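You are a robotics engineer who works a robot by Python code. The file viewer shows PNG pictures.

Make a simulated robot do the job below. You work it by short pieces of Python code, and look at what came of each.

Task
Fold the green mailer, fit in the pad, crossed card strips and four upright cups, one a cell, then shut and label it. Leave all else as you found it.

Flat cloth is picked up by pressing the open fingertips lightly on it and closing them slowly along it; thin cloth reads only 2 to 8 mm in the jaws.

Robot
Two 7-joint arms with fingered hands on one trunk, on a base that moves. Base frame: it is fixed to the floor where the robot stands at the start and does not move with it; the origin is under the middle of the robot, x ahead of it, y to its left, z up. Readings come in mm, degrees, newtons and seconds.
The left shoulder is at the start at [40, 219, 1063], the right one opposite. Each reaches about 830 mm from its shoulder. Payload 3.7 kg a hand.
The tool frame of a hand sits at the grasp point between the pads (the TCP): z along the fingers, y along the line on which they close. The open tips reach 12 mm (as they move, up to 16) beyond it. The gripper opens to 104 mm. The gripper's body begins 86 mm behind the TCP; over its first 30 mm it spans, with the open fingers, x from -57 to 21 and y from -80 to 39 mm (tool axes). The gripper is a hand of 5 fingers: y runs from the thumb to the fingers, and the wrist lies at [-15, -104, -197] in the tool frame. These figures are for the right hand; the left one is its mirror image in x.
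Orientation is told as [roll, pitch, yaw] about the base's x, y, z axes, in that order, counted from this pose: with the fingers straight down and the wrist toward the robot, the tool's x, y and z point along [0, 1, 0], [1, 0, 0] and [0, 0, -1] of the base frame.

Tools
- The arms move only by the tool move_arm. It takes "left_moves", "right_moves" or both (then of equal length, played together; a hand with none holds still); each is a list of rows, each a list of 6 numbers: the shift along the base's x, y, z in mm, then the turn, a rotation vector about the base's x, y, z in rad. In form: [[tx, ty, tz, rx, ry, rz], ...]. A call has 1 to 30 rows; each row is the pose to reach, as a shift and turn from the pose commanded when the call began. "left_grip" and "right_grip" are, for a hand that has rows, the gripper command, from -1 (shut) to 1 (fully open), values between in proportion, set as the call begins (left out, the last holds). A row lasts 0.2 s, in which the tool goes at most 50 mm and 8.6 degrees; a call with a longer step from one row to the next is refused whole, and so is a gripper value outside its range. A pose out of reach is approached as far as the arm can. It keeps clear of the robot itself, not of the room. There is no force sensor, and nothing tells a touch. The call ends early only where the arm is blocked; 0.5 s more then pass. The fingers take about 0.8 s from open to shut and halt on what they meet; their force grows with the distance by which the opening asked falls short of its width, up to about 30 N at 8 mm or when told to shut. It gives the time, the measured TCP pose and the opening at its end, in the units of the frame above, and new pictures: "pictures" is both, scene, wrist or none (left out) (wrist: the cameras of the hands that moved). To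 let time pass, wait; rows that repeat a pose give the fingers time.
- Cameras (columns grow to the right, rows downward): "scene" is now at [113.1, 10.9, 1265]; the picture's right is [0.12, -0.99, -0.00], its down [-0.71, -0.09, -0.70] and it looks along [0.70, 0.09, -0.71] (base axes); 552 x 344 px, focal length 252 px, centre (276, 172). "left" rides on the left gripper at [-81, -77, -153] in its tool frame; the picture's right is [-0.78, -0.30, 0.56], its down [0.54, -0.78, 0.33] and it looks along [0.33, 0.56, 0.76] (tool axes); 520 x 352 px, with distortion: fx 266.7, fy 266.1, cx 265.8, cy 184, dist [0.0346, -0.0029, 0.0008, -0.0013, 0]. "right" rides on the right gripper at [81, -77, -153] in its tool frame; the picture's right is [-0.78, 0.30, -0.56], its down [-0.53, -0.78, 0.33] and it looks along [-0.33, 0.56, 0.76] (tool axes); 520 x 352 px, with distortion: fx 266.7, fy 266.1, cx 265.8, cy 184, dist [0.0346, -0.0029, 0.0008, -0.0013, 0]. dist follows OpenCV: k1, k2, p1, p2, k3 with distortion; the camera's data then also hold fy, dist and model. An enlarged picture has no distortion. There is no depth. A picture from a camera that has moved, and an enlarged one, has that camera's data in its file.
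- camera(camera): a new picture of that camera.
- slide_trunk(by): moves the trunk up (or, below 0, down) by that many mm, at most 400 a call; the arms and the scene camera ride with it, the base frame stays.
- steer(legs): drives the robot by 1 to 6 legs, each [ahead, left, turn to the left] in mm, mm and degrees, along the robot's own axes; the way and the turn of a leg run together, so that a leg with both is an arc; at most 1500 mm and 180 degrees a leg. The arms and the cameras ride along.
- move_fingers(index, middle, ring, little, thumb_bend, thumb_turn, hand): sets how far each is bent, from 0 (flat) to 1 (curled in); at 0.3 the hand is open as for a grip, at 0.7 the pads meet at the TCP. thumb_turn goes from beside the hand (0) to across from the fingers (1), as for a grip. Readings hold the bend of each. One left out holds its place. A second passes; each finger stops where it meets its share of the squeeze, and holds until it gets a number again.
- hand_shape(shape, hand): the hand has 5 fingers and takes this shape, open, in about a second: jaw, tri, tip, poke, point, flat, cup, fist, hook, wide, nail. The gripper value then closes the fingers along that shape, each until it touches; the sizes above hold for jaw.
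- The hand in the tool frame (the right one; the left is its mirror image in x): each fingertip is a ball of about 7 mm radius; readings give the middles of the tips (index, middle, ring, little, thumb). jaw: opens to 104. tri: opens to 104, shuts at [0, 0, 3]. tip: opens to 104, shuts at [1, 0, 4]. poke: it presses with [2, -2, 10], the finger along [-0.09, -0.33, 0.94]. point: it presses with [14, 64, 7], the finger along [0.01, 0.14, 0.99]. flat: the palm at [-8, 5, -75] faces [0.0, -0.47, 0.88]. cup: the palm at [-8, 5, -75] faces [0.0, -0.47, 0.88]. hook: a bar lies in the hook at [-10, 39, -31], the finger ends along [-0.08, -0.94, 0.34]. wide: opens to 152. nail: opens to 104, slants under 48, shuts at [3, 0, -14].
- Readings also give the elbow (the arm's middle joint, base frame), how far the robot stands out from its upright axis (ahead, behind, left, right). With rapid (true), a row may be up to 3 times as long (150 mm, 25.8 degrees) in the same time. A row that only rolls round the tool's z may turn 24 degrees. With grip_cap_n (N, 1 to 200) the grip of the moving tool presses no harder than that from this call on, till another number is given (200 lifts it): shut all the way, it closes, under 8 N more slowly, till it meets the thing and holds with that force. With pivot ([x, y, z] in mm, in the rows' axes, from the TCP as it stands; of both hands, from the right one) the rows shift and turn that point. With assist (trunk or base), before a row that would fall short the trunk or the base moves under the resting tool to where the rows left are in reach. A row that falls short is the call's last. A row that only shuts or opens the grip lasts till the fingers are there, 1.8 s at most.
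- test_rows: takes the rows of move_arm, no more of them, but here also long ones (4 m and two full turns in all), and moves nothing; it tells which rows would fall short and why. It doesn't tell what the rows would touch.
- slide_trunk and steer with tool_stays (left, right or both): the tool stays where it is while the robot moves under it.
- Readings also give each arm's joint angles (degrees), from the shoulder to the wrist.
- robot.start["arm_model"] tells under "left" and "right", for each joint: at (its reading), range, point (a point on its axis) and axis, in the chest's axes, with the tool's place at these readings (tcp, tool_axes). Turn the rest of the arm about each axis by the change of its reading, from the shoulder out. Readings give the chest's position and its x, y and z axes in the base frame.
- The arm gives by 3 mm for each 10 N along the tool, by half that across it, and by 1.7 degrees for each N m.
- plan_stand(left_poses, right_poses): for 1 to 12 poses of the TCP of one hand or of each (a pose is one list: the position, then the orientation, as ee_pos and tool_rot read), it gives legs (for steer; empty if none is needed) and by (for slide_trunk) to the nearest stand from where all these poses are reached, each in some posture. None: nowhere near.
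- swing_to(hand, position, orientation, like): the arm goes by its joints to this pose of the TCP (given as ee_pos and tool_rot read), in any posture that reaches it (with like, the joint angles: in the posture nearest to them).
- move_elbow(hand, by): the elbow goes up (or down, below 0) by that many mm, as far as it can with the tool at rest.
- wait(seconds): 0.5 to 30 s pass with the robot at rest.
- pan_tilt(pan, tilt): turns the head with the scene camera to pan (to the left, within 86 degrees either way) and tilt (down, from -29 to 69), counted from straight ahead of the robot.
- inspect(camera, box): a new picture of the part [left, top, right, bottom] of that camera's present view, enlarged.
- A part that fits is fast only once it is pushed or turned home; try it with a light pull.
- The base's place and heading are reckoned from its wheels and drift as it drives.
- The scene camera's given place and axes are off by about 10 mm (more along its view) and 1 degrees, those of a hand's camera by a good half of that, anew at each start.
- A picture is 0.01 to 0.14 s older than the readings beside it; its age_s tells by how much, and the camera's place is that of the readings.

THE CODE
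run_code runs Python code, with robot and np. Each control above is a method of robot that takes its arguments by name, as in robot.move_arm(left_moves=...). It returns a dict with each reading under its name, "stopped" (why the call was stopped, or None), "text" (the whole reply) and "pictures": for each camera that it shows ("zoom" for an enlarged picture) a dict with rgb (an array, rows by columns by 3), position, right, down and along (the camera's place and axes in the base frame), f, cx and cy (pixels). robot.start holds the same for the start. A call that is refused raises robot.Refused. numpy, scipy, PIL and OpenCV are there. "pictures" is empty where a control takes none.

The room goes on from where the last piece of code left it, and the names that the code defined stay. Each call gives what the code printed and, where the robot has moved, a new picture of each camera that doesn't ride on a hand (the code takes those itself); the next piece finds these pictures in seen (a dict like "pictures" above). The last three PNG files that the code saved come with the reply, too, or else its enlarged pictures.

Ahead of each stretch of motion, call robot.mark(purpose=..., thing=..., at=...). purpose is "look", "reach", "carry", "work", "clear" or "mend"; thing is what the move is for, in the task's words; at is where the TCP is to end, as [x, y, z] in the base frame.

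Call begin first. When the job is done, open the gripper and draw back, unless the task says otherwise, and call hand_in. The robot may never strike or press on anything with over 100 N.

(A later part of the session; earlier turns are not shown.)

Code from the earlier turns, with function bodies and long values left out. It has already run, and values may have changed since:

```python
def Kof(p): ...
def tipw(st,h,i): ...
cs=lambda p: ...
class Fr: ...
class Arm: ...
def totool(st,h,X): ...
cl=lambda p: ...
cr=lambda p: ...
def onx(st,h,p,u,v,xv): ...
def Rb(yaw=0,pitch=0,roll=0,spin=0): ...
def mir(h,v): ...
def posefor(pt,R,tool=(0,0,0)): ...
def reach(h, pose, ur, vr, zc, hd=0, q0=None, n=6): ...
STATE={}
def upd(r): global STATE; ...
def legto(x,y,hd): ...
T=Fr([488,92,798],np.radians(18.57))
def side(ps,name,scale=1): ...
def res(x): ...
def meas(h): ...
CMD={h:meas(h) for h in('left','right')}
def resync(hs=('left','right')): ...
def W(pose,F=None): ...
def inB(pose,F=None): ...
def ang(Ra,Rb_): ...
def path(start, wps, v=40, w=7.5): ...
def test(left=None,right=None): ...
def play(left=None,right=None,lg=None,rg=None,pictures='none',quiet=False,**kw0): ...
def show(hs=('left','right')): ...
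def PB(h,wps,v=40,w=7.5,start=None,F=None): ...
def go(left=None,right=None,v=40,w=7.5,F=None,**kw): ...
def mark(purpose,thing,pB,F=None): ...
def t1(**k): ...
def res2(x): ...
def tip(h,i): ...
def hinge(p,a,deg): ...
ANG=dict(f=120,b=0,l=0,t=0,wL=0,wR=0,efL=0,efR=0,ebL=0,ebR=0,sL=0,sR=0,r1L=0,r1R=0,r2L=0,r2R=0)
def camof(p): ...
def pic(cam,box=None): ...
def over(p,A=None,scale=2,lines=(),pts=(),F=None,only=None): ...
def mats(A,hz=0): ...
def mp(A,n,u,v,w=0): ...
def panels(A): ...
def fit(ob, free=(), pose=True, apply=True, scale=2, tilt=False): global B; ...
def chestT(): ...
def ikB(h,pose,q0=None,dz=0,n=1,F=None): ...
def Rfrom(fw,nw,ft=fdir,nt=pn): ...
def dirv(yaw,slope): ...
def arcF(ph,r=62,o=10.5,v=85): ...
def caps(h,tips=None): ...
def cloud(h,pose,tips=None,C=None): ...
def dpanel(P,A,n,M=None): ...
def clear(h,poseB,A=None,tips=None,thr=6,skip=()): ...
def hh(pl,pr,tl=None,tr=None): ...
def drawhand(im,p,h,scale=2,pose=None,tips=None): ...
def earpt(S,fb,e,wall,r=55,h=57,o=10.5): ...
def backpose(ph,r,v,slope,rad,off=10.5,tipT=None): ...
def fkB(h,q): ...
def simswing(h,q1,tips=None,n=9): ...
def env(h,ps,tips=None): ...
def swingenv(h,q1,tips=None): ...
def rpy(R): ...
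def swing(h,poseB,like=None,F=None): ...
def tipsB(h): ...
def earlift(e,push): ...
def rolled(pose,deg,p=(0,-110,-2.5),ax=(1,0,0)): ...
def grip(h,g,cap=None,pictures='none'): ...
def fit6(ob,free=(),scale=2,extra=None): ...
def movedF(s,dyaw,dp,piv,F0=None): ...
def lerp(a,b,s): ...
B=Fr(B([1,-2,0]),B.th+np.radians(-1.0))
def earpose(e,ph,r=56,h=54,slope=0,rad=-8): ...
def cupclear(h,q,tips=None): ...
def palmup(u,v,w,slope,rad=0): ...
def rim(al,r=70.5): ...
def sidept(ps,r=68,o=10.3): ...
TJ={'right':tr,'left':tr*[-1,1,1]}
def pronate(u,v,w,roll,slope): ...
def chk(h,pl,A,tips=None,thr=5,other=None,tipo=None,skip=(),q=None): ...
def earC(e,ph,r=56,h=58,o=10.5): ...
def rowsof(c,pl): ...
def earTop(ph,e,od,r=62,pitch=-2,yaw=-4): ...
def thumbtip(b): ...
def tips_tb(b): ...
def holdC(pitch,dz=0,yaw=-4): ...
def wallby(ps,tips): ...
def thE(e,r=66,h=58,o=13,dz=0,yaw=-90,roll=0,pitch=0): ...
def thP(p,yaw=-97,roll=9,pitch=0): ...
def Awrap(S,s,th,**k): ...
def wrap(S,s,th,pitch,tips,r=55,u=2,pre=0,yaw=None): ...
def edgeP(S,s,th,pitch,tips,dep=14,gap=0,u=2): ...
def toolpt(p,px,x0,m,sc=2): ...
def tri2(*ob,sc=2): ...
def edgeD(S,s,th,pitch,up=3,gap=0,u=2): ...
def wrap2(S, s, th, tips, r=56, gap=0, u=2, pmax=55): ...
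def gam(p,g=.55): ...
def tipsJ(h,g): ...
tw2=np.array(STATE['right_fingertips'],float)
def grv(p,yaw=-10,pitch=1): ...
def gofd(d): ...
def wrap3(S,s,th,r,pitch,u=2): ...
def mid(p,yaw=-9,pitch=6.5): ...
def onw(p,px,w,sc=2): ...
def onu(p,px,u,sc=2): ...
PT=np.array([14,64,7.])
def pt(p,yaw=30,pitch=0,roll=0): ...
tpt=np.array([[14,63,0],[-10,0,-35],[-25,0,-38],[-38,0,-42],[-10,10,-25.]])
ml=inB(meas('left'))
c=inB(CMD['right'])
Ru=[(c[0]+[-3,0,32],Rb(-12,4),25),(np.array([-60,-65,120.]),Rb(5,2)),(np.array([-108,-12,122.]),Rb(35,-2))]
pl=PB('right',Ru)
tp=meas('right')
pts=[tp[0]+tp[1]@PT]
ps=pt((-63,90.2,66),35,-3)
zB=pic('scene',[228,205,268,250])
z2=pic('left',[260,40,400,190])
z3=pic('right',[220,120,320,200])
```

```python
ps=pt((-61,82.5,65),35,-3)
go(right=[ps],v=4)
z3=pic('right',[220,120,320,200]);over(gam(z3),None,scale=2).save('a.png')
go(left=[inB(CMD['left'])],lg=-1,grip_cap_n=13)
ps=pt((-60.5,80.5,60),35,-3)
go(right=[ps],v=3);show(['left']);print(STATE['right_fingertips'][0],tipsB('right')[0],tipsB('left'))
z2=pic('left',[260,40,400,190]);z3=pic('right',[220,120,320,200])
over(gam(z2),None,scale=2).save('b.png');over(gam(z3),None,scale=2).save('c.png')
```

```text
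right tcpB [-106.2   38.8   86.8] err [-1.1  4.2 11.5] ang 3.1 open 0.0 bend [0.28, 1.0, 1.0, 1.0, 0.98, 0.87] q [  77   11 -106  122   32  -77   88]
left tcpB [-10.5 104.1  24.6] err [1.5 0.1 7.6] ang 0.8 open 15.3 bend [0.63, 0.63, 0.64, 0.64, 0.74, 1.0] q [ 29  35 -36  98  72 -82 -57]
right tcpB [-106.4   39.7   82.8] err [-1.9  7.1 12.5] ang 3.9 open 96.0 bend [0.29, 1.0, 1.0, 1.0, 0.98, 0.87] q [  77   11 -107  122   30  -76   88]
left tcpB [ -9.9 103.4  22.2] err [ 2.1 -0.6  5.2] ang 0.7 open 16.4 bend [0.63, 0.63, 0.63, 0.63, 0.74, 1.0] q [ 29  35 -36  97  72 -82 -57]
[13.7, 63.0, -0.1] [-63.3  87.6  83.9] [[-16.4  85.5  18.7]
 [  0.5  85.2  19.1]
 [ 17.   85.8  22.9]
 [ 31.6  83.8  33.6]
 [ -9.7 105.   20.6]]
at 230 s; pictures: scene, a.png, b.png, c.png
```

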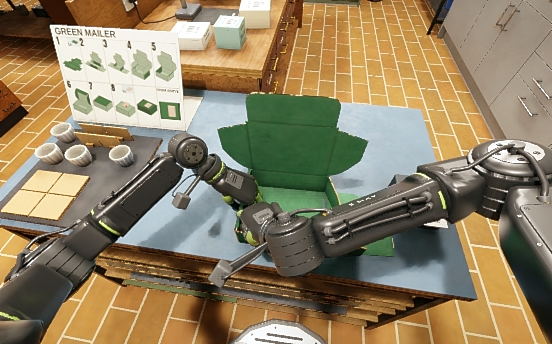

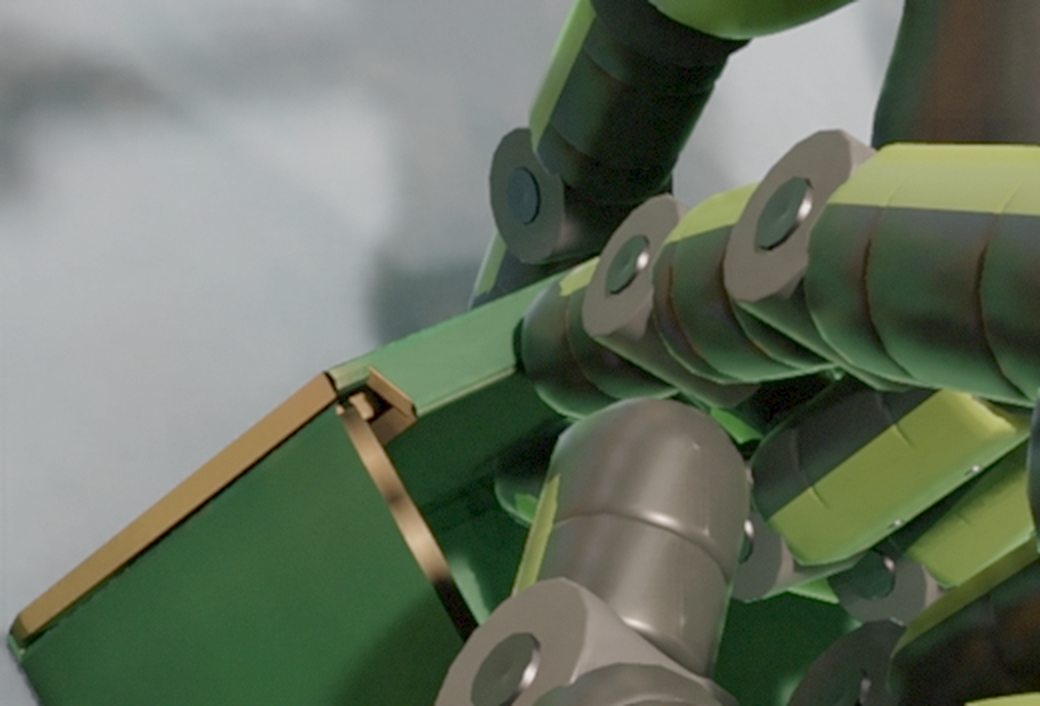

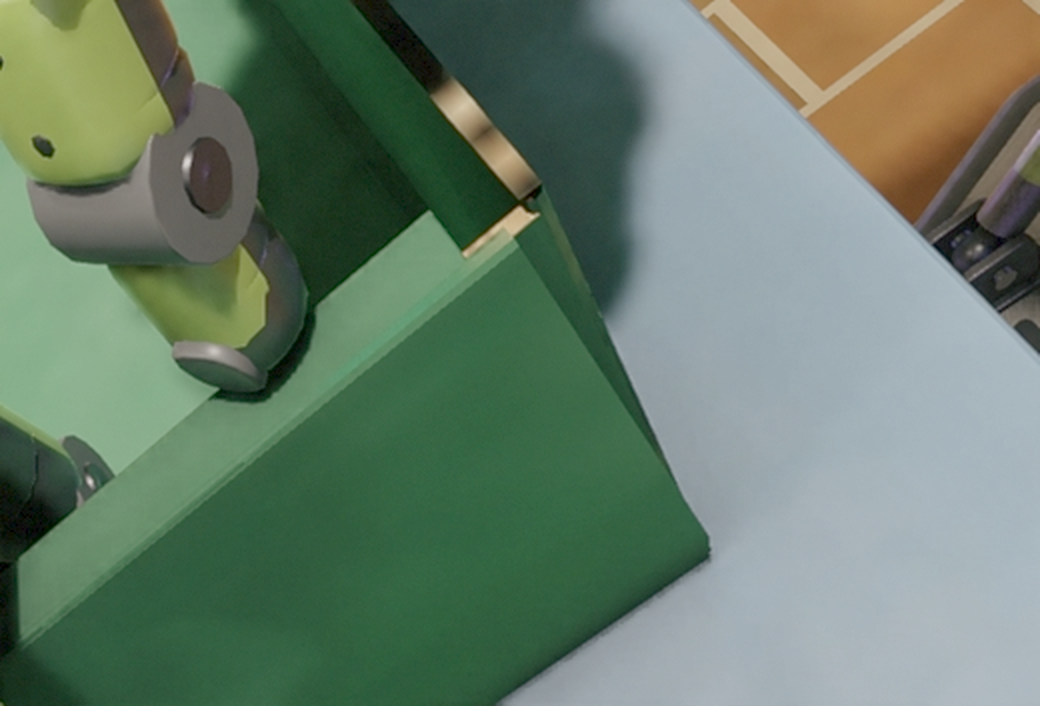

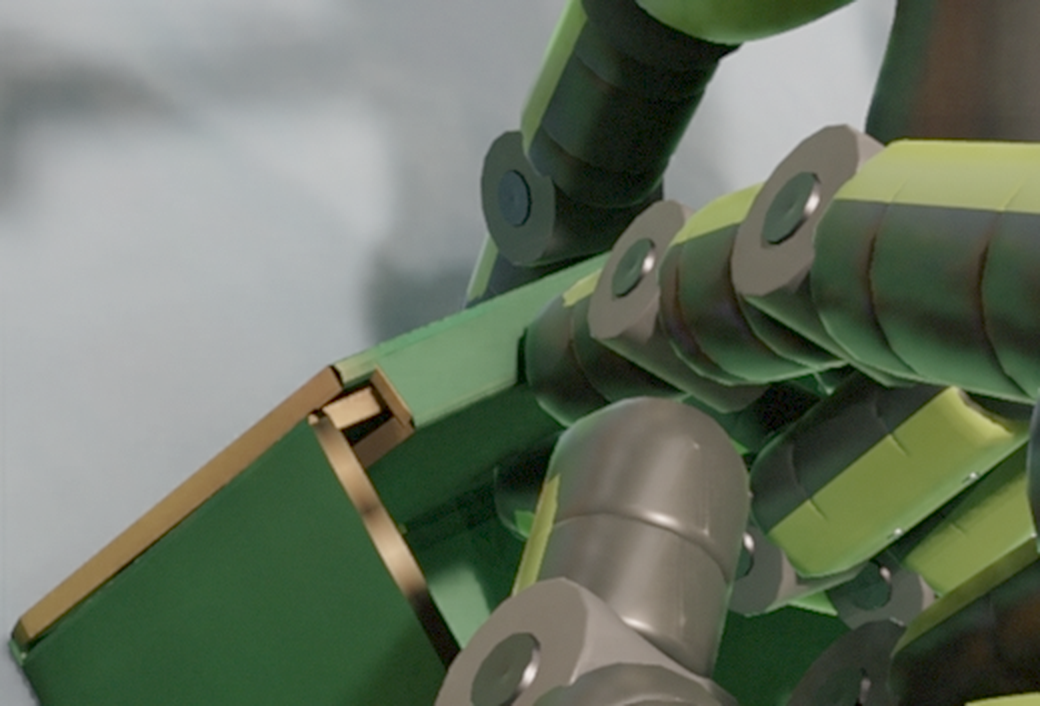

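```python
Ru=[pt((-62.5,87,78),35,-3)+(10,),pt((-66,80,105),35,-3)+(28,),pt((-95,-20,125),28,0),pt((-112,-150,110),15,0)]
pl=PB('right',Ru,v=45);t1(right=pl)
mark('clear','top of the left wall of the green mailer',Ru[-1][0])
play(right=pl)
c=inB(CMD['left'])
go(left=[(c[0]+[0,-2,5],Rb(-91,-1))],v=8,lg=-0.4,grip_cap_n=200)
print(tipsB('left'))
pS=pic('scene'); pL=pic('left'); pR=pic('right')
z=pic('scene',[205,135,375,270]);zB=pic('scene',[228,205,268,250])
over(z,None,scale=2).save('a.png');over(gam(zB,.45),None,scale=2).save('b.png');over(gam(pR),ANG,scale=2).save('c.png')
```

```text
right hand would fall short: row 6, 7, 8, 9 (row 6: joint 4 at its end (1 is at the shoulder); short by 13.0 mm and 1.0 degrees; the last pose is in reach with the trunk moved by -300.0 mm; with assist the robot looks for a place from which the rows are in reach)
right tcpB [-139.7  -55.6  131.3] err [ 30.5 124.5  14.3] ang 13.5 open 96.0 bend [0.29, 1.0, 1.0, 1.0, 0.98, 0.87] q [  81   24 -105  144   33  -89   96]
left tcpB [-11.5 102.7  23. ] err [0.5 0.7 1. ] ang 0.4 open 33.4 bend [0.58, 0.58, 0.58, 0.58, 0.57, 1.0] q [ 28  35 -35  98  74 -81 -58]
[[-19.2  79.4  18.6]
 [ -1.6  78.8  18.5]
 [ 14.6  79.4  23.4]
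 [ 29.8  76.6  35. ]
 [-11.2 125.9  20.5]]
at 234 s; pictures: scene, a.png, b.png, c.png
```

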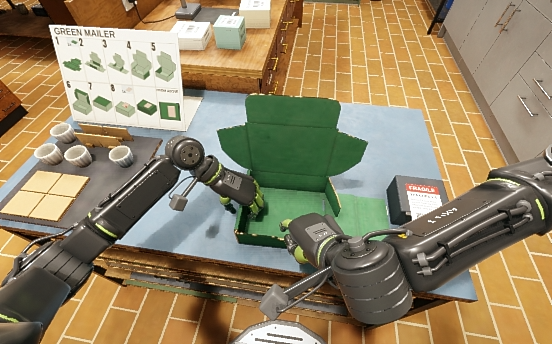

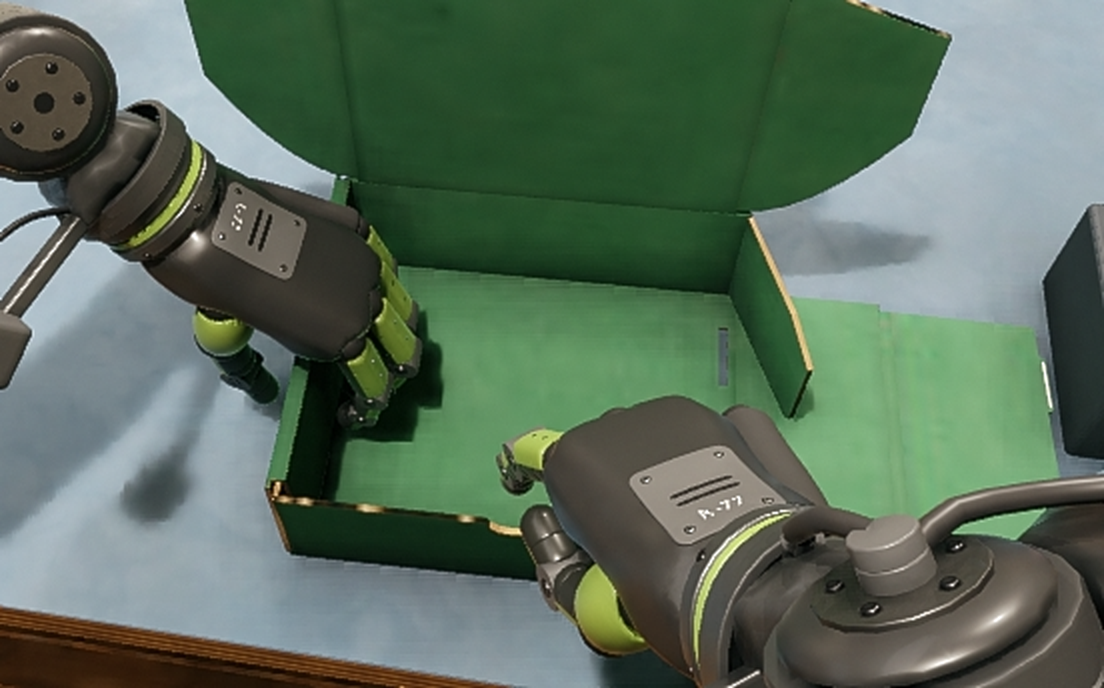

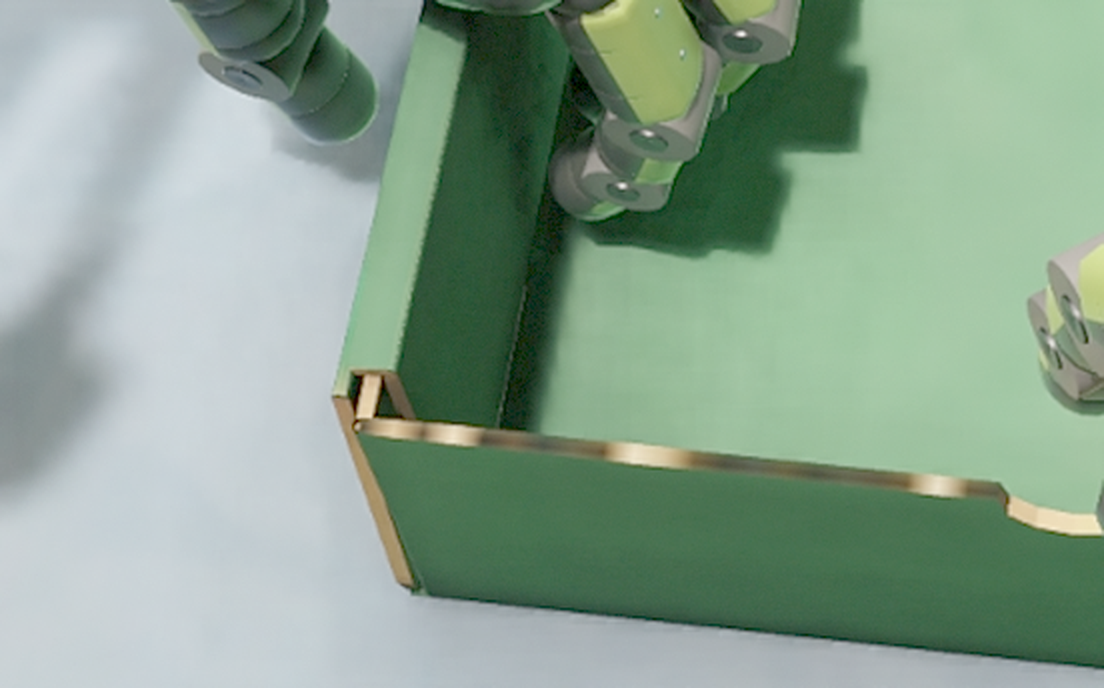

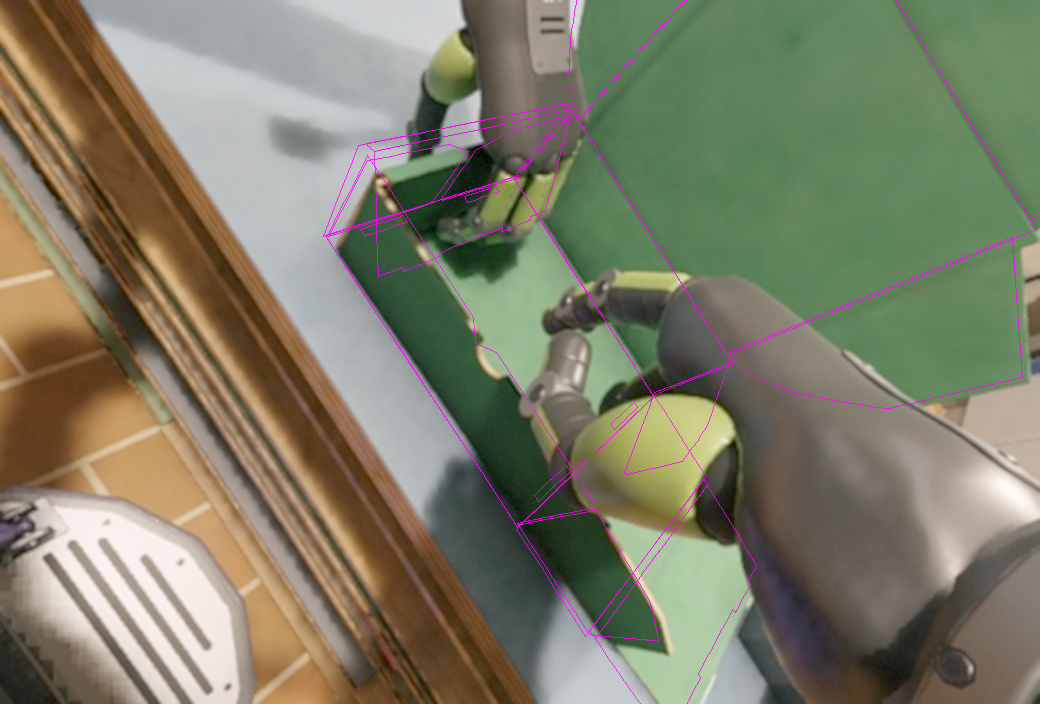

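```python
r=robot.test_rows(right_moves=[[0,0,0,0,0,0]]);print(r['text']);print(np.array([tipw(STATE,'right',i) for i in range(5)]).round())
ANG.update(sL=90,r1L=90,r2L=90,efL=90,ebL=90,f=87,b=88,ebR=72,efR=0)
fit([(z,'base',(86,-106),(730,294)),(z,'lid',(165,-97),(738,212)),(z,'base',(-87,107,-1),(288,552)),(z,'front',(-164.3,105,-1.4),(274,498)),(z,'wingL',(237.5,165),(204,72)),(z,'wingR',(300,-165),(950,35)),(z,'inR',(80,-267.7),(1033,328)),(z,'ebR',(89.3,-185),(794,416)),(z,'base',(62,-101),(723,328)),(z,'sideR',(87.5,-185.5),(879,304)),
(pR,'base',(-87,107,-1),(337,251)),(pR,'efR',(-146,-186,-1.4),(668,653)),(pR,'wingR',(237.5,-165),(1027,381))],free=('b','ebR','f','efR'))
over(z,ANG,scale=2).save('a.png');over(gam(pR),ANG,scale=2).save('c.png')
print(B.o,np.degrees(B.th),T.inv(B.o),B.inv(np.array([285.1,-237.1,802.4])))
c_,A_=chestT();print([B.inv(c_+A_@np.array(robot.start['arm_model'][h]['joints'][0]['point'])) if 'joints' in robot.start['arm_model'][h] else robot.start['arm_model'][h].keys() for h in ('left','right')])
```

```text
every row is in reach
right fingertips at the last pose, as now bent (base frame): [[590.0, -103.0, 934.0], [559.0, -170.0, 992.0], [568.0, -182.0, 997.0], [577.0, -190.0, 1001.0], [565.0, -123.0, 961.0]]
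[[ 594. -105.  933.]
 [ 563. -171.  991.]
 [ 572. -184.  996.]
 [ 580. -191. 1001.]
 [ 569. -124.  961.]]
shift [  6.5 -10.5] turn 1.82 {'b': np.float64(88.9), 'ebR': np.float64(67.6), 'f': np.float64(86.0), 'efR': np.float64(-2.1)} res [ 2.6  4.2  4.   0.6  3.6  7.   1.5  0.7  1.6  0.9  1.4  3.1 63.1]
[685.66 -72.48 802.38] 19.509504848599278 [ 134.99 -218.86    4.38] [-432.54  -21.4     0.02]
[dict_keys(['at', 'range', 'point', 'axis', 'slides', 'tcp', 'tool_axes']), dict_keys(['at', 'range', 'point', 'axis', 'slides', 'tcp', 'tool_axes'])]
at 234 s; pictures: scene, a.png, c.png
```

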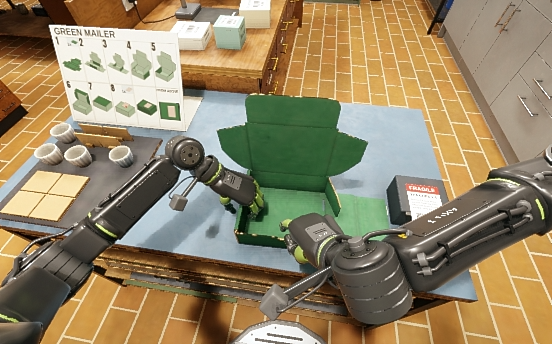

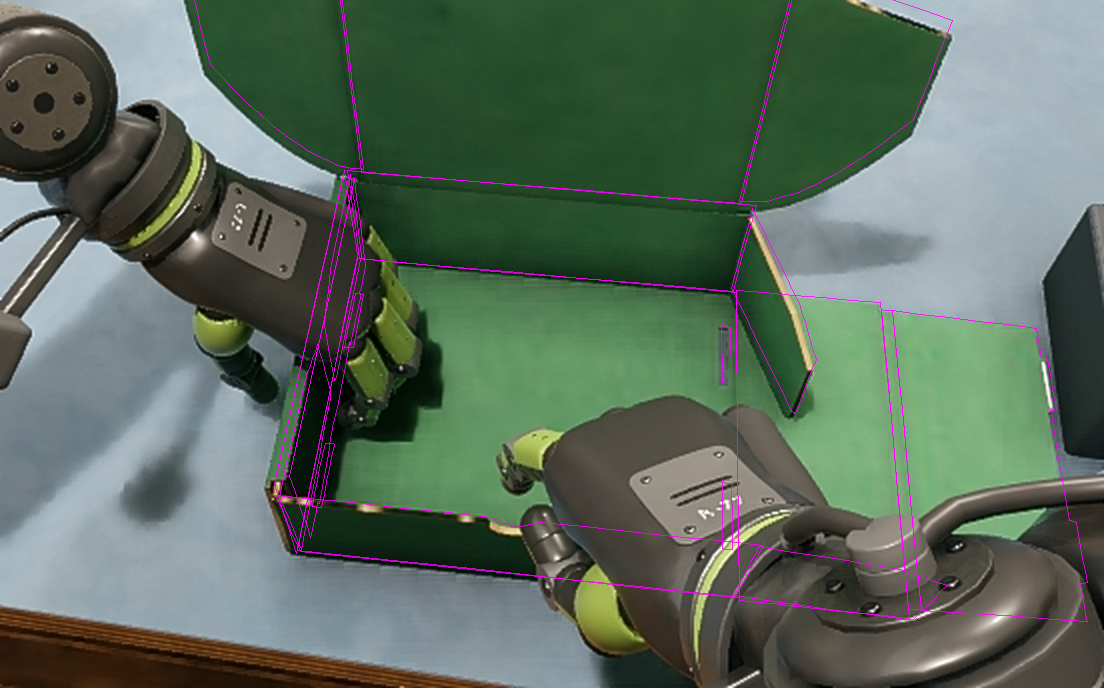

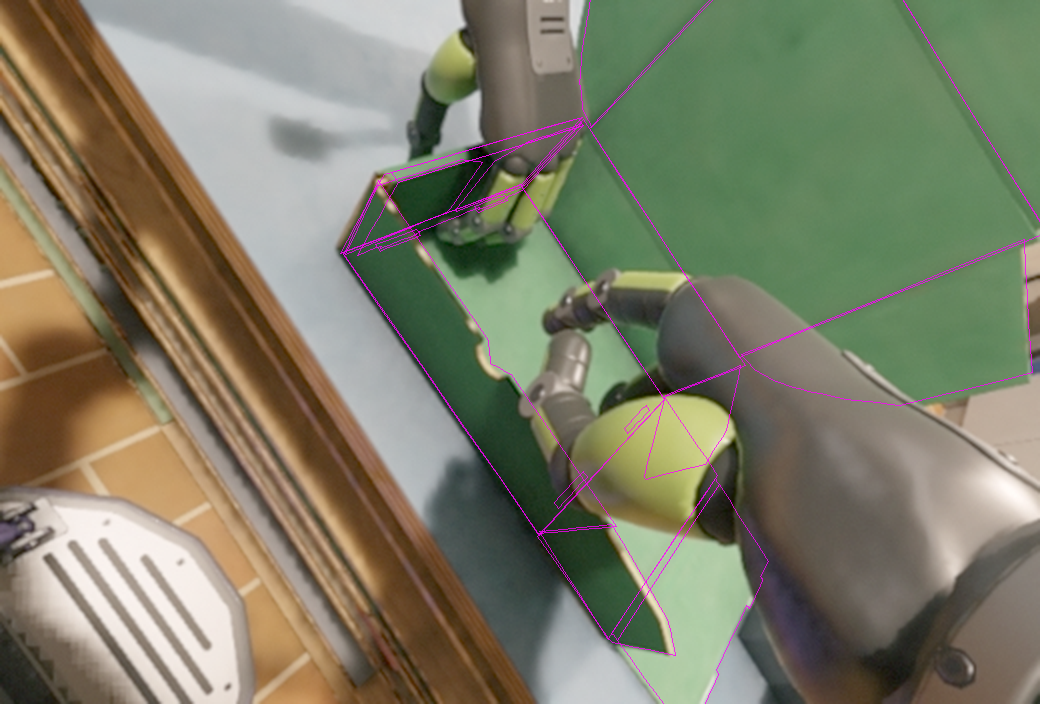

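```python
fit([(z,'base',(86,-106),(730,294)),(z,'lid',(165,-97),(738,212)),(z,'base',(-87,107,-1),(288,552)),(z,'front',(-164.3,105,-1.4),(274,498)),(z,'wingL',(237.5,165),(204,72)),(z,'wingR',(300,-165),(950,35)),(z,'inR',(80,-267.7),(1033,328)),(z,'ebR',(89.3,-185),(794,416)),(z,'base',(62,-101),(723,328)),(z,'sideR',(87.5,-185.5),(879,304)),
(pR,'base',(-87,107,-1),(337,251)),(pR,'efR',(-146,-186,-1.4),(668,653))],free=('b','ebR','f','efR'))
def cmdsync(h):
    r=robot.test_rows(**{h+'_moves':[[0,0,0,0,0,0]]});k=[k for k in r if 'fingertips' in k][0];P=np.array(r[k]);m=meas(h)
    Q=np.array([tipw(STATE,h,i) for i in range(5)]);d=(P-Q).mean(0);CMD[h]=(m[0]+d,m[1]);print(h,'cmd-meas',d.round(1))
cmdsync('right')
def ok(**k):
    s=test(**k)
    if 'every row is in reach' not in s or 'fall short' in s: print(s[:500]);return False
    return True
def sgo(left=None,right=None,v=40,w=7.5,F=None,**kw):
    pls={h:PB(h,x,v,w,F=F) for h,x in (('left',left),('right',right)) if x}
    return splay(**pls,**kw)
def splay(left=None,right=None,**kw):
    pls={h:x for h,x in (('left',left),('right',right)) if x}
    n=max(len(x) for x in pls.values());st=max(1,int(np.ceil(n/30)))
    tp={h:((x+[x[-1]]*(n-len(x)))[::-1][::st])[::-1] for h,x in pls.items()}
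    if not ok(**tp): raise RuntimeError('out of reach')
    r=play(left=left,right=right,**kw)
    for h in pls:
        if np.linalg.norm(meas(h)[0]-CMD[h][0])>22: print('FELL SHORT?',r['text'][:300]);cmdsync(h);raise RuntimeError('short')
    return r
tpt=np.array(STATE['right_fingertips'],float);ANG['efR']=0
def earI(e,yaw,r=54,h=60,o=10.5,dz=0,pitch=-4): return posefor(earpt('R','f',e,86,r,h,o)+[0,0,dz],Rb(yaw,pitch),tpt[0])
Re=[earI(-8,55,dz=42),earI(-8,55,dz=0),earI(20,55),earI(50,55),earI(80,55),earI(110,55),earI(132,55),earI(128,55,dz=32)]
q=None
for ps,e in zip(Re,[0,0,20,50,80,110,132,70]):
    q,er=ikB('right',ps,q);print(e,ps[0].round(),clear('right',ps,dict(ANG,efR=e),tpt,7),q.round(),round(er))
print(ok(right=PB('right',Re,v=30)))
```

```text
shift [-0.3  2.1] turn -0.17 {'b': np.float64(91.0), 'ebR': np.float64(65.5), 'f': np.float64(86.2), 'efR': np.float64(-2.3)} res [0.9 1.5 1.6 2.  0.4 0.2 0.8 0.3 0.6 0.7 0.5 1.5]
right cmd-meas [-3.9  1.4  0.5]
0 [-133. -215.  105.] [] [  98.   73. -126.  140.   56.  -39.   22.] 0
0 [-133. -215.   63.] [] [  90.   69. -128.  136.   45.  -34.   28.] 0
20 [-107. -217.   65.] ['efR-f0 2', 'efR-t0 1'] [  93.   67. -128.  131.   52.  -32.   24.] 0
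50 [ -81. -206.   67.] ['efR-f0 4', 'efR-t0 1'] [  94.   62. -127.  127.   55.  -31.   24.] 0
80 [ -64. -183.   68.] ['efR-f0 4', 'efR-t0 1'] [  93.   56. -124.  124.   55.  -32.   28.] 0
110 [ -61. -154.   68.] ['efR-f0 4', 'efR-t0 0'] [  91.   51. -121.  124.   52.  -35.   34.] 0
132 [ -68. -135.   67.] ['efR-f0 2', 'efR-t0 0'] [  88.   48. -119.  125.   48.  -38.   39.] 0
70 [ -66. -138.  100.] [] [  94.   50. -119.  127.   55.  -39.   37.] 0
right hand would fall short: row 1, 2, 3, 4, 5, 6, 7, 8 (row 1: joint 4 at its end (1 is at the shoulder); short by 43.0 mm and 7.0 degrees; another posture of the arm reaches the last pose; with assist the robot looks for a place from which the rows are in reach)
right fingertips at the last pose, as now bent (base frame): [[671.0, -158.0, 897.0], [677.0, -228.0, 960.0], [691.0, -234.0, 965.0], [702.0, -237.0, 969.0], [659.0, -186.0, 927.0]]
False
at 234 s; pictures: scene
```

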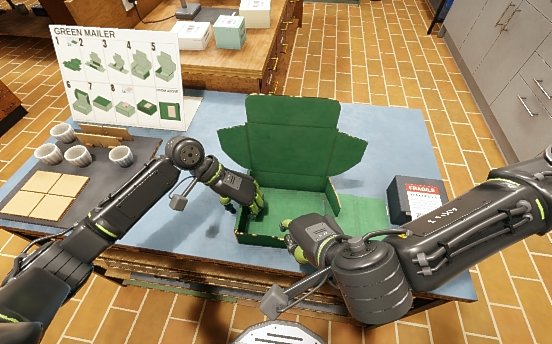

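```python
def shoulder(h):
    c_,A_=chestT();return c_+A_@np.array(robot.start['arm_model'][h]['point'][1])
def wd(h,ps,F=None):
    p,R=W(ps,F);return round(np.linalg.norm(p+R@np.array([-15 if h=='right' else 15,-104,-197])-shoulder(h)))
print(B.inv(shoulder('right')),B.inv(shoulder('left')),inB(CMD['right'])[0],wd('right',inB(CMD['right'])))
Re=[earI(-8,55,dz=36,pitch=-8),earI(-8,55,dz=0,pitch=-7),earI(20,55),earI(50,55),earI(80,55),earI(110,55),earI(132,55),earI(128,55,dz=32)]
Rv=[(np.array([-100,-75,118.]),Rb(38,-6)),(np.array([-92,-140,110.]),Rb(50,-8))]
pl=PB('right',Rv+Re,v=34);print([wd('right',inB(p)) for p in pl]);print(ok(right=pl))
chk('right',pl[:8],ANG,tpt,8)
```

```text
[-392.54 -247.73  411.97] [-387.25  190.53  411.41] [-150.28  -40.29  131.59] 231
[257, 276, 284, 282, 268, 254, 255, 270, 298, 317, 324, 319, 308]
True
7 [-131. -215.   66.] 0 ['efR-f0 6', 'efR-t0 6']  633
right 8 end q [  89.   68. -124.  135.   49.  -38.   26.]
at 234 s; pictures: scene
```

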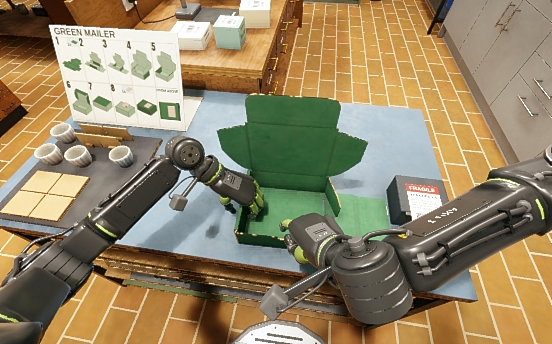

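```python
c=inB(CMD['left']);print(c[0],tipsB('left'))
mark('reach','front-right ear of the green mailer',Re[1][0])
Lp=(np.array([c[0][0],106,26]),Rb(-91,0))
sgo(left=[Lp],right=Rv+Re[:1],v=36,lg=-1)
mark('work','front-right ear of the green mailer',Re[-2][0])
sgo(left=[(Lp[0]+[0,0,-6],Lp[1],3)],right=[Re[1]+(20,)]+Re[2:],v=26)
pS=pic('scene'); pR=pic('right')
z=pic('scene',[205,135,375,270])
A=dict(ANG,efR=66)
over(z,A,scale=2).save('a.png');over(gam(pR),A,scale=2).save('c.png')
```

```text
[-14.86 110.87  22.  ] [[-22.8  88.5  18.6]
 [ -5.1  87.4  18.5]
 [ 11.1  87.6  23.4]
 [ 26.2  84.3  35. ]
 [-13.3 134.7  20.5]]
left tcpB [-13.9 106.3  28.7] err [0.9 0.3 2.7] ang 0.4 open 7.4 bend [0.68, 0.69, 0.7, 0.71, 0.68, 1.0] q [ 28  35 -34  98  75 -81 -57]
right tcpB [-130.9 -214.4   99.6] err [ 2.   0.3 -3.7] ang 0.0 open 96.0 bend [0.29, 1.0, 1.0, 1.0, 0.98, 0.87] q [  92   70 -119  139   58  -45   23]
left tcpB [-12.8 104.8  26.7] err [ 2.1 -1.2  6.7] ang 0.5 open 6.7 bend [0.67, 0.7, 0.71, 0.7, 0.67, 1.0] q [ 27  35 -34  98  75 -80 -57]
right tcpB [ -66.1 -136.6  100. ] err [0.3 1.5 0.4] ang 0.3 open 0.0 bend [0.28, 1.0, 1.0, 1.0, 0.98, 0.87] q [  89   51 -114  128   55  -42   34]
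at 238 s; pictures: scene, a.png, c.png
```

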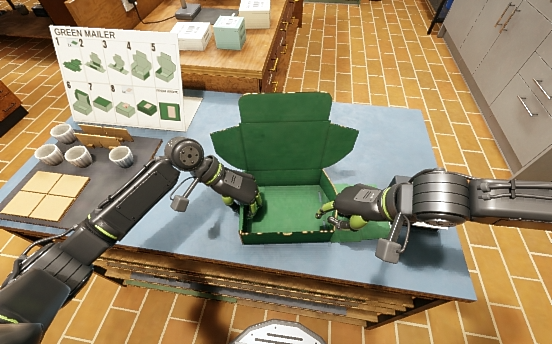

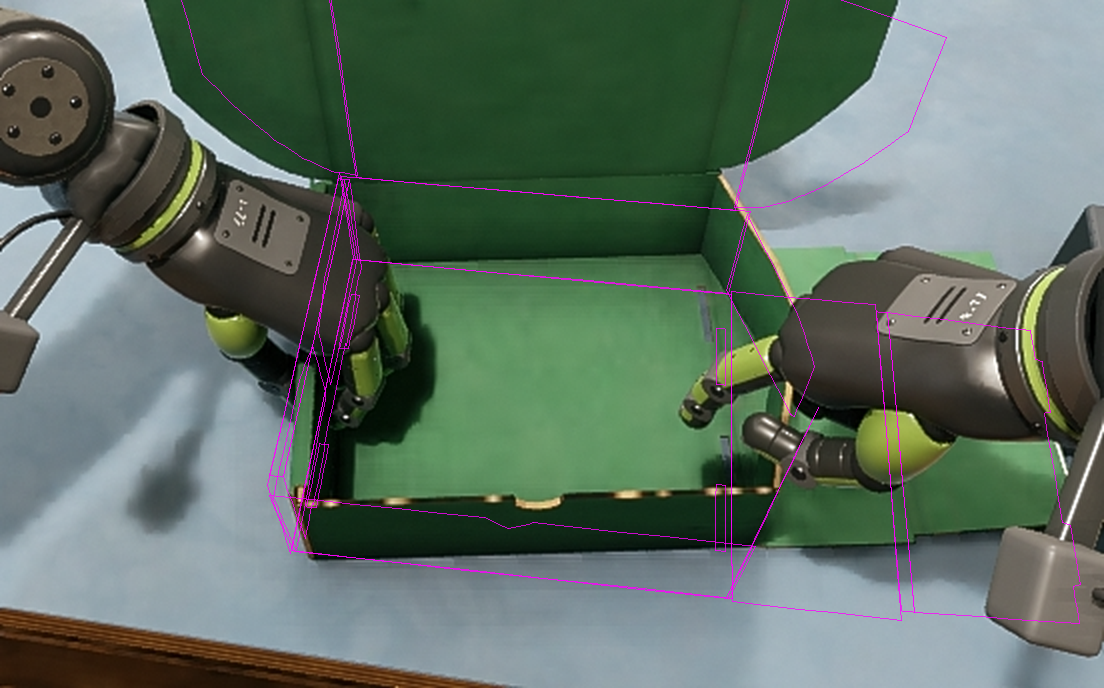

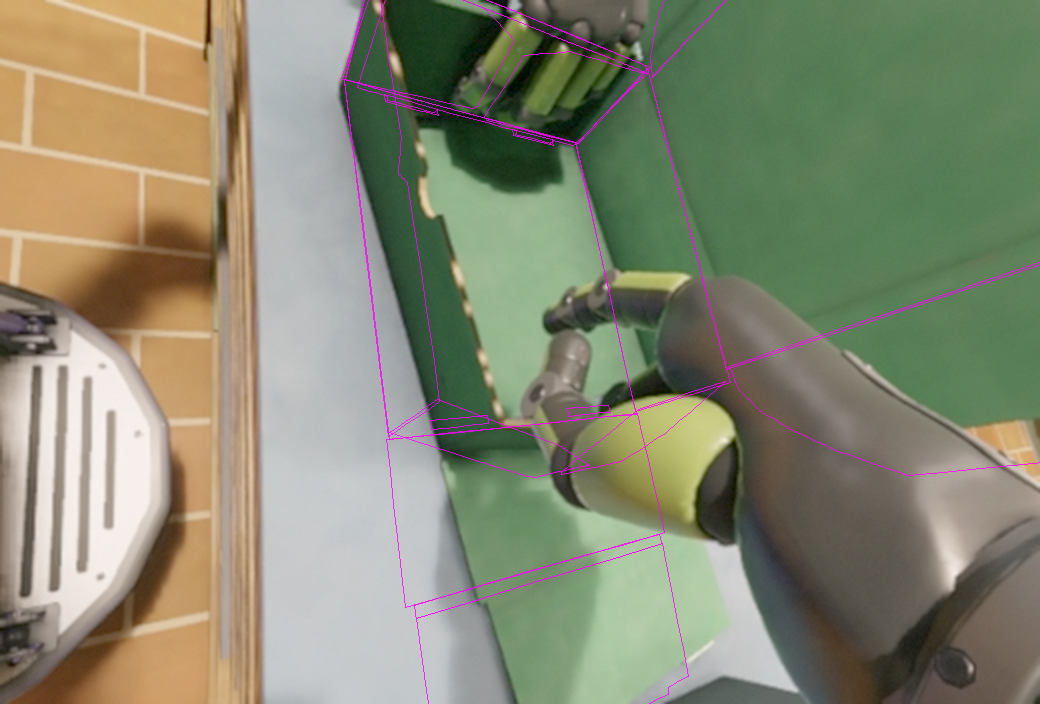

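```python
ANG.update(efR=68)
ob=[(z,'base',(86,-106),(703,254)),(z,'lid',(165,-97),(710,170)),(z,'base',(-87,107,-1),(310,558)),(z,'front',(-164.3,105,-1.4),(299,502)),(z,'wingL',(237.5,165),(172,92)),(z,'wingR',(237.5,-165),(873,77)),(z,'inR',(80,-267.7),(991,251)),(z,'base',(62,-101),(702,287)),(z,'sideR',(87.5,-185.5),(846,247)),(z,'sideR',(-87.5,-185.5),(916,543)),(z,'front',(-164.3,-104,-1.4),(778,489)),
(pR,'base',(-87,107,-1),(340,95)),(pR,'base',(-87,-106,-1),(440,462)),(pR,'sideR',(-87.5,-185.5),(479,604)),(pR,'inR',(80,-267.7),(730,627))]
A6,F6,x6=fit6(ob,free=('f','b'))
fit(ob,free=('f','b'))
print(T.inv(B.o),np.degrees(B.th-T.th));show()
def Ft(x,y,psi): 
    o=T(np.array([x,y,0.]));o[2]=B.o[2];return Fr(o,T.th+np.radians(psi))
Lg=inB(CMD['left']);Lg=(np.r_[inB(meas('left'))[0][:2],26.5],Lg[1])
for x,y,psi in [(97,-84,-18),(110,-84,-22),(85,-84,-14),(97,-120,-18)]:
    F=Ft(x,y,psi);print(x,y,psi,'L',ikB('left',Lg,F=F)[0].round(),round(ikB('left',Lg,F=F)[1]),'rake',[ikB('left',(np.array(p),Rb(-90,0)),F=F)[0].round() for p in [(-8,-90,95),(-8,-28,10)]])
    for p in (40,50,60):
        ps=edgeD('R',0,0,p,10,0,u=-50);q,e=ikB('right',ps,F=F);print('   R',p,ps[0].round(),q.round(),round(e),'tipsT',np.array([T.inv(F(ps[0]+ps[1]@t)) for t in tipsJ('right',.17)]).round()[:,[0,2]].tolist())
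```

```text
pose [11.7  1.   1.1  0.4 -0.6  8.2] {'f': np.float64(87.9), 'b': np.float64(91.4)} res [1.  0.5 2.  0.1 0.8 0.9 1.6 0.7 1.  0.7 0.3 0.3 4.5 1.1 1.1]
shift [12.1  0.8] turn 8.0 {'f': np.float64(87.0), 'b': np.float64(91.5)} res [1.2 0.9 2.1 0.6 1.  0.6 1.8 1.1 0.7 0.3 0.3 0.9 4.6 1.6 1.1]
[ 146.7  -215.81    4.38] 8.770528223261351
left tcpB [-10.2 106.4  26.7] err [ 1.9 -1.5  6.7] ang 0.5 open 6.7 bend [0.67, 0.7, 0.71, 0.7, 0.67, 1.0] q [ 27  35 -34  98  75 -80 -57]
right tcpB [ -96.6 -125.2  100. ] err [0.5 1.4 0.4] ang 0.3 open 0.0 bend [0.28, 1.0, 1.0, 1.0, 0.98, 0.87] q [  89   51 -114  128   55  -42   34]
97 -84 -18 L [ 35.  43. -35.  79.  88. -98. -97.] 0 rake [array([ 34.,  31., -39., 110.,  79., -92., -53.]), array([ 27.,  36., -38.,  97.,  79., -86., -72.])]
   R 40 [ -60. -301.  -54.] [  3.  57. -66. 101.  -3.  30.  27.] 0 tipsT [[-50.0, -29.0], [-33.0, -29.0], [-18.0, -25.0], [-7.0, -13.0], [-62.0, -76.0]]
   R 50 [ -60. -292.  -59.] [  0.  50. -62.  90.  -3.  44.  24.] 0 tipsT [[-48.0, -29.0], [-32.0, -29.0], [-17.0, -26.0], [-6.0, -16.0], [-58.0, -86.0]]
   R 60 [ -60. -281.  -62.] [ -0.  43. -59.  78.  -3.  59.  22.] 0 tipsT [[-46.0, -28.0], [-30.0, -27.0], [-15.0, -25.0], [-5.0, -17.0], [-53.0, -92.0]]
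110 -84 -22 L [  40.   39.  -37.   72.   87. -101. -102.] 0 rake [array([ 36.,  30., -40., 106.,  81., -94., -58.]), array([ 30.,  34., -40.,  93.,  80., -88., -77.])]
   R 40 [ -60. -301.  -54.] [-11.  52. -48. 103. -19.  27.  37.] 0 tipsT [[-53.0, -29.0], [-37.0, -29.0], [-22.0, -25.0], [-12.0, -13.0], [-69.0, -76.0]]
   R 50 [ -60. -292.  -59.] [-13.  44. -45.  93. -16.  42.  31.] 0 tipsT [[-51.0, -29.0], [-35.0, -29.0], [-20.0, -26.0], [-11.0, -16.0], [-64.0, -86.0]]
   R 60 [ -60. -281.  -62.] [-11.  37. -44.  81. -15.  57.  28.] 0 tipsT [[-49.0, -28.0], [-33.0, -27.0], [-19.0, -25.0], [-10.0, -17.0], [-58.0, -92.0]]
85 -84 -14 L [ 30.  46. -32.  86.  90. -95. -92.] 0 rake [array([ 32.,  32., -39., 112.,  77., -90., -49.]), array([ 24.,  37., -37., 101.,  78., -83., -68.])]
   R 40 [ -60. -301.  -54.] [ 21.  59. -86.  98.   9.  34.  19.] 0 tipsT [[-45.0, -29.0], [-28.0, -29.0], [-13.0, -25.0], [-1.0, -13.0], [-53.0, -76.0]]
   R 50 [ -60. -292.  -59.] [ 16.  53. -81.  87.   8.  48.  18.] 0 tipsT [[-44.0, -29.0], [-27.0, -29.0], [-11.0, -26.0], [0.0, -16.0], [-50.0, -86.0]]
   R 60 [ -60. -281.  -62.] [ 12.  46. -76.  76.   7.  63.  18.] 0 tipsT [[-42.0, -28.0], [-26.0, -27.0], [-10.0, -25.0], [1.0, -17.0], [-46.0, -92.0]]
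97 -120 -18 L [ 35.  40. -36.  82.  87. -96. -92.] 0 rake [array([ 36.,  26., -42., 108.,  76., -92., -50.]), array([ 29.,  31., -41.,  97.,  76., -85., -68.])]
   R 40 [ -60. -301.  -54.] [ 10.  62. -75.  98.   7.  36.  19.] 0 tipsT [[-50.0, -29.0], [-33.0, -29.0], [-18.0, -25.0], [-7.0, -13.0], [-62.0, -76.0]]
   R 50 [ -60. -292.  -59.] [  6.  55. -70.  88.   6.  50.  19.] 0 tipsT [[-48.0, -29.0], [-32.0, -29.0], [-17.0, -26.0], [-6.0, -16.0], [-58.0, -86.0]]
   R 60 [ -60. -281.  -62.] [  4.  48. -67.  76.   4.  64.  19.] 0 tipsT [[-46.0, -28.0], [-30.0, -27.0], [-15.0, -25.0], [-5.0, -17.0], [-53.0, -92.0]]
at 238 s; pictures: none, as the robot has not moved
```

```python
F1=Ft(97,-100,-18);tgR=tipsJ('right',.17)
def seqR(u1=-50):
    S=[(np.array([-20,-250,70.]),Rb(85,0)),(np.array([-10,-240,8.]),Rb(88,-4)),(np.array([-30,-300,45.]),Rb(90,20)),(edgeD('R',0,0,42,10,16,u=u1)[0]+[0,0,25],Rb(90,40)),edgeD('R',0,0,46,10,6,u=u1)]
    for s,th,p,u,up in [(5,3,47,u1,10),(18,8,48,u1,9),(32,13,48,u1+5,7),(46,18,48,u1+18,5)]: S.append(edgeD('R',s,th,p,up,-1,u=u))
    for s,th,p,u,r in [(60,23,48,-18,59),(74,27,51,-5,58),(86,31,54,5,57)]: S.append(wrap('R',s,th,p,tgR,r,u)[0])
    for s,th,r,pm in [(88,45,56,52),(89,60,56,47),(90,75,56,40),(90,90,56,30),(90,105,56,25),(90,120,57,21),(90,130,58,18)]: S.append(wrap2('R',s,th,tgR,r,0,10,pm)[0])
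    S+=[(np.array([0,-103,25.]),Rb(90,-3)),(np.array([0,-103,25.]),Rb(90,12))]
    return S
S=seqR();q=None
for ps in S:
    q,e=ikB('right',ps,q,F=F1);print(ps[0].round(),q.round(),round(e),wd('right',ps,F1))
print(ok(right=[W(ps,F1) for ps in S]))
```

```text
[ -20. -250.   70.] [  80.   52. -116.  135.   40.  -38.   35.] 0 274
[ -10. -240.    8.] [  76.   44. -119.  123.   39.  -35.   32.] 0 327
[ -30. -300.   45.] [  69.   71. -121.  129.   23.   -1.   25.] 0 300
[ -60. -313.  -38.] [ 25.  64. -94. 103.  23.  34.   6.] 0 411
[ -60. -301.  -61.] [ 22.  58. -93.  93.  24.  44.   5.] 0 451
[ -60. -293.  -39.] [ 23.  59. -93.  97.  24.  42.   5.] 0 434
[ -60. -282.    4.] [ 25.  63. -92. 106.  25.  38.   5.] 0 397
[ -55. -260.   45.] [ 28.  66. -90. 115.  27.  30.   6.] 0 362
[ -42. -227.   78.] [ 32.  64. -87. 120.  30.  22.   8.] 0 341
[ -29. -193.  106.] [ 35.  60. -84. 122.  32.  14.  10.] 0 330
[ -16. -154.  114.] [ 36.  53. -82. 118.  34.  13.  10.] 0 348
[  -6. -119.  112.] [ 37.  46. -82. 112.  34.  15.  10.] 0 374
[  -1. -102.  105.] [ 38.  43. -82. 110.  34.  12.  11.] 0 383
[ -1. -92.  99.] [ 41.  41. -82. 113.  36.  -1.  11.] 0 373
[ -1. -85.  92.] [ 47.  38. -83. 115.  39. -18.  14.] 0 363
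[ -1. -82.  82.] [ 52.  34. -85. 114.  41. -29.  15.] 0 365
[ -1. -82.  68.] [ 52.  33. -86. 113.  41. -30.  15.] 0 373
[ -1. -84.  52.] [ 50.  33. -86. 111.  40. -28.  14.] 0 380
[ -1. -87.  44.] [ 51.  32. -87. 110.  41. -30.  14.] 0 383
[   0. -103.   25.] [ 60.  24. -92. 106.  51. -52.  16.] 0 400
[   0. -103.   25.] [ 53.  32. -90. 109.  43. -34.  14.] 0 386
True
at 238 s; pictures: scene
```

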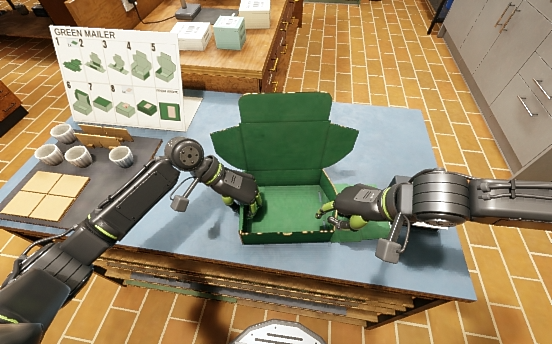

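```python
c=inB(CMD['right']);print(clear('right',c,ANG,TJ['right'],10))
mark('carry','green mailer',Lg[0],F1)
upd(robot.hand_shape(shape='jaw',hand='right'))
def Fmix(F0,F1_,s,so=None): return Fr(F0.o+(F1_.o-F0.o)*(s if so is None else so),F0.th+(F1_.th-F0.th)*s)
N=9;plL=[W((Lg[0]+[0,0,-1],Lg[1]))];plR=[CMD['right']]
Rend=(np.array([-22,-238,60.]),Rb(86,-2))
for i in range(1,N+1):
    s=i/N;s=s*s*(3-2*s)*.5+s*.5;F=Fmix(B,F1,s,min(1,s*1.12));plL.append(W(Lg,F));pr=lerp(c,Rend,s);plR.append(W((pr[0]+[0,0,25*np.sin(np.pi*s)*.5],pr[1]),F))
print([wd('right',inB(p)) for p in plR],[clear('right',inB(p,Fmix(B,F1,i/N)),ANG,TJ['right'],8) for i,p in enumerate(plR)])
splay(left=plL,right=plR,rg=.17)
B0=B;B=F1
pS=pic('scene'); pL=pic('left'); pR=pic('right');z=pic('scene',[150,130,350,290])
over(z,ANG,scale=2).save('a.png');over(gam(pL),ANG,scale=2).save('b.png');over(gam(pR),ANG,scale=2).save('c.png')
```

```text
[]
[309, 308, 307, 304, 301, 297, 293, 290, 287, 286] [[], [], [], [], ['efR-t0 7', 'efR-t1 6'], ['efR-t0 1', 'efR-t1 2'], ['efR-t0 1', 'efR-t1 0'], ['efR-t1 7', 'efR-t2 8'], [], []]
left tcpB [  8.2 222.   30. ] err [0.8 0.4 3.5] ang 0.2 open 6.2 bend [0.7, 0.7, 0.7, 0.71, 0.67, 1.0] q [ 35  42 -34  82  88 -98 -94]
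right tcpB [-158.3  -80.    58.9] err [-0.   0.6 -1.1] ang 0.3 open 60.7 bend [0.47, 0.47, 0.46, 0.47, 0.47, 0.99] q [  81   47 -116  133   41  -40   36]
at 243 s; pictures: scene, a.png, b.png, c.png
```

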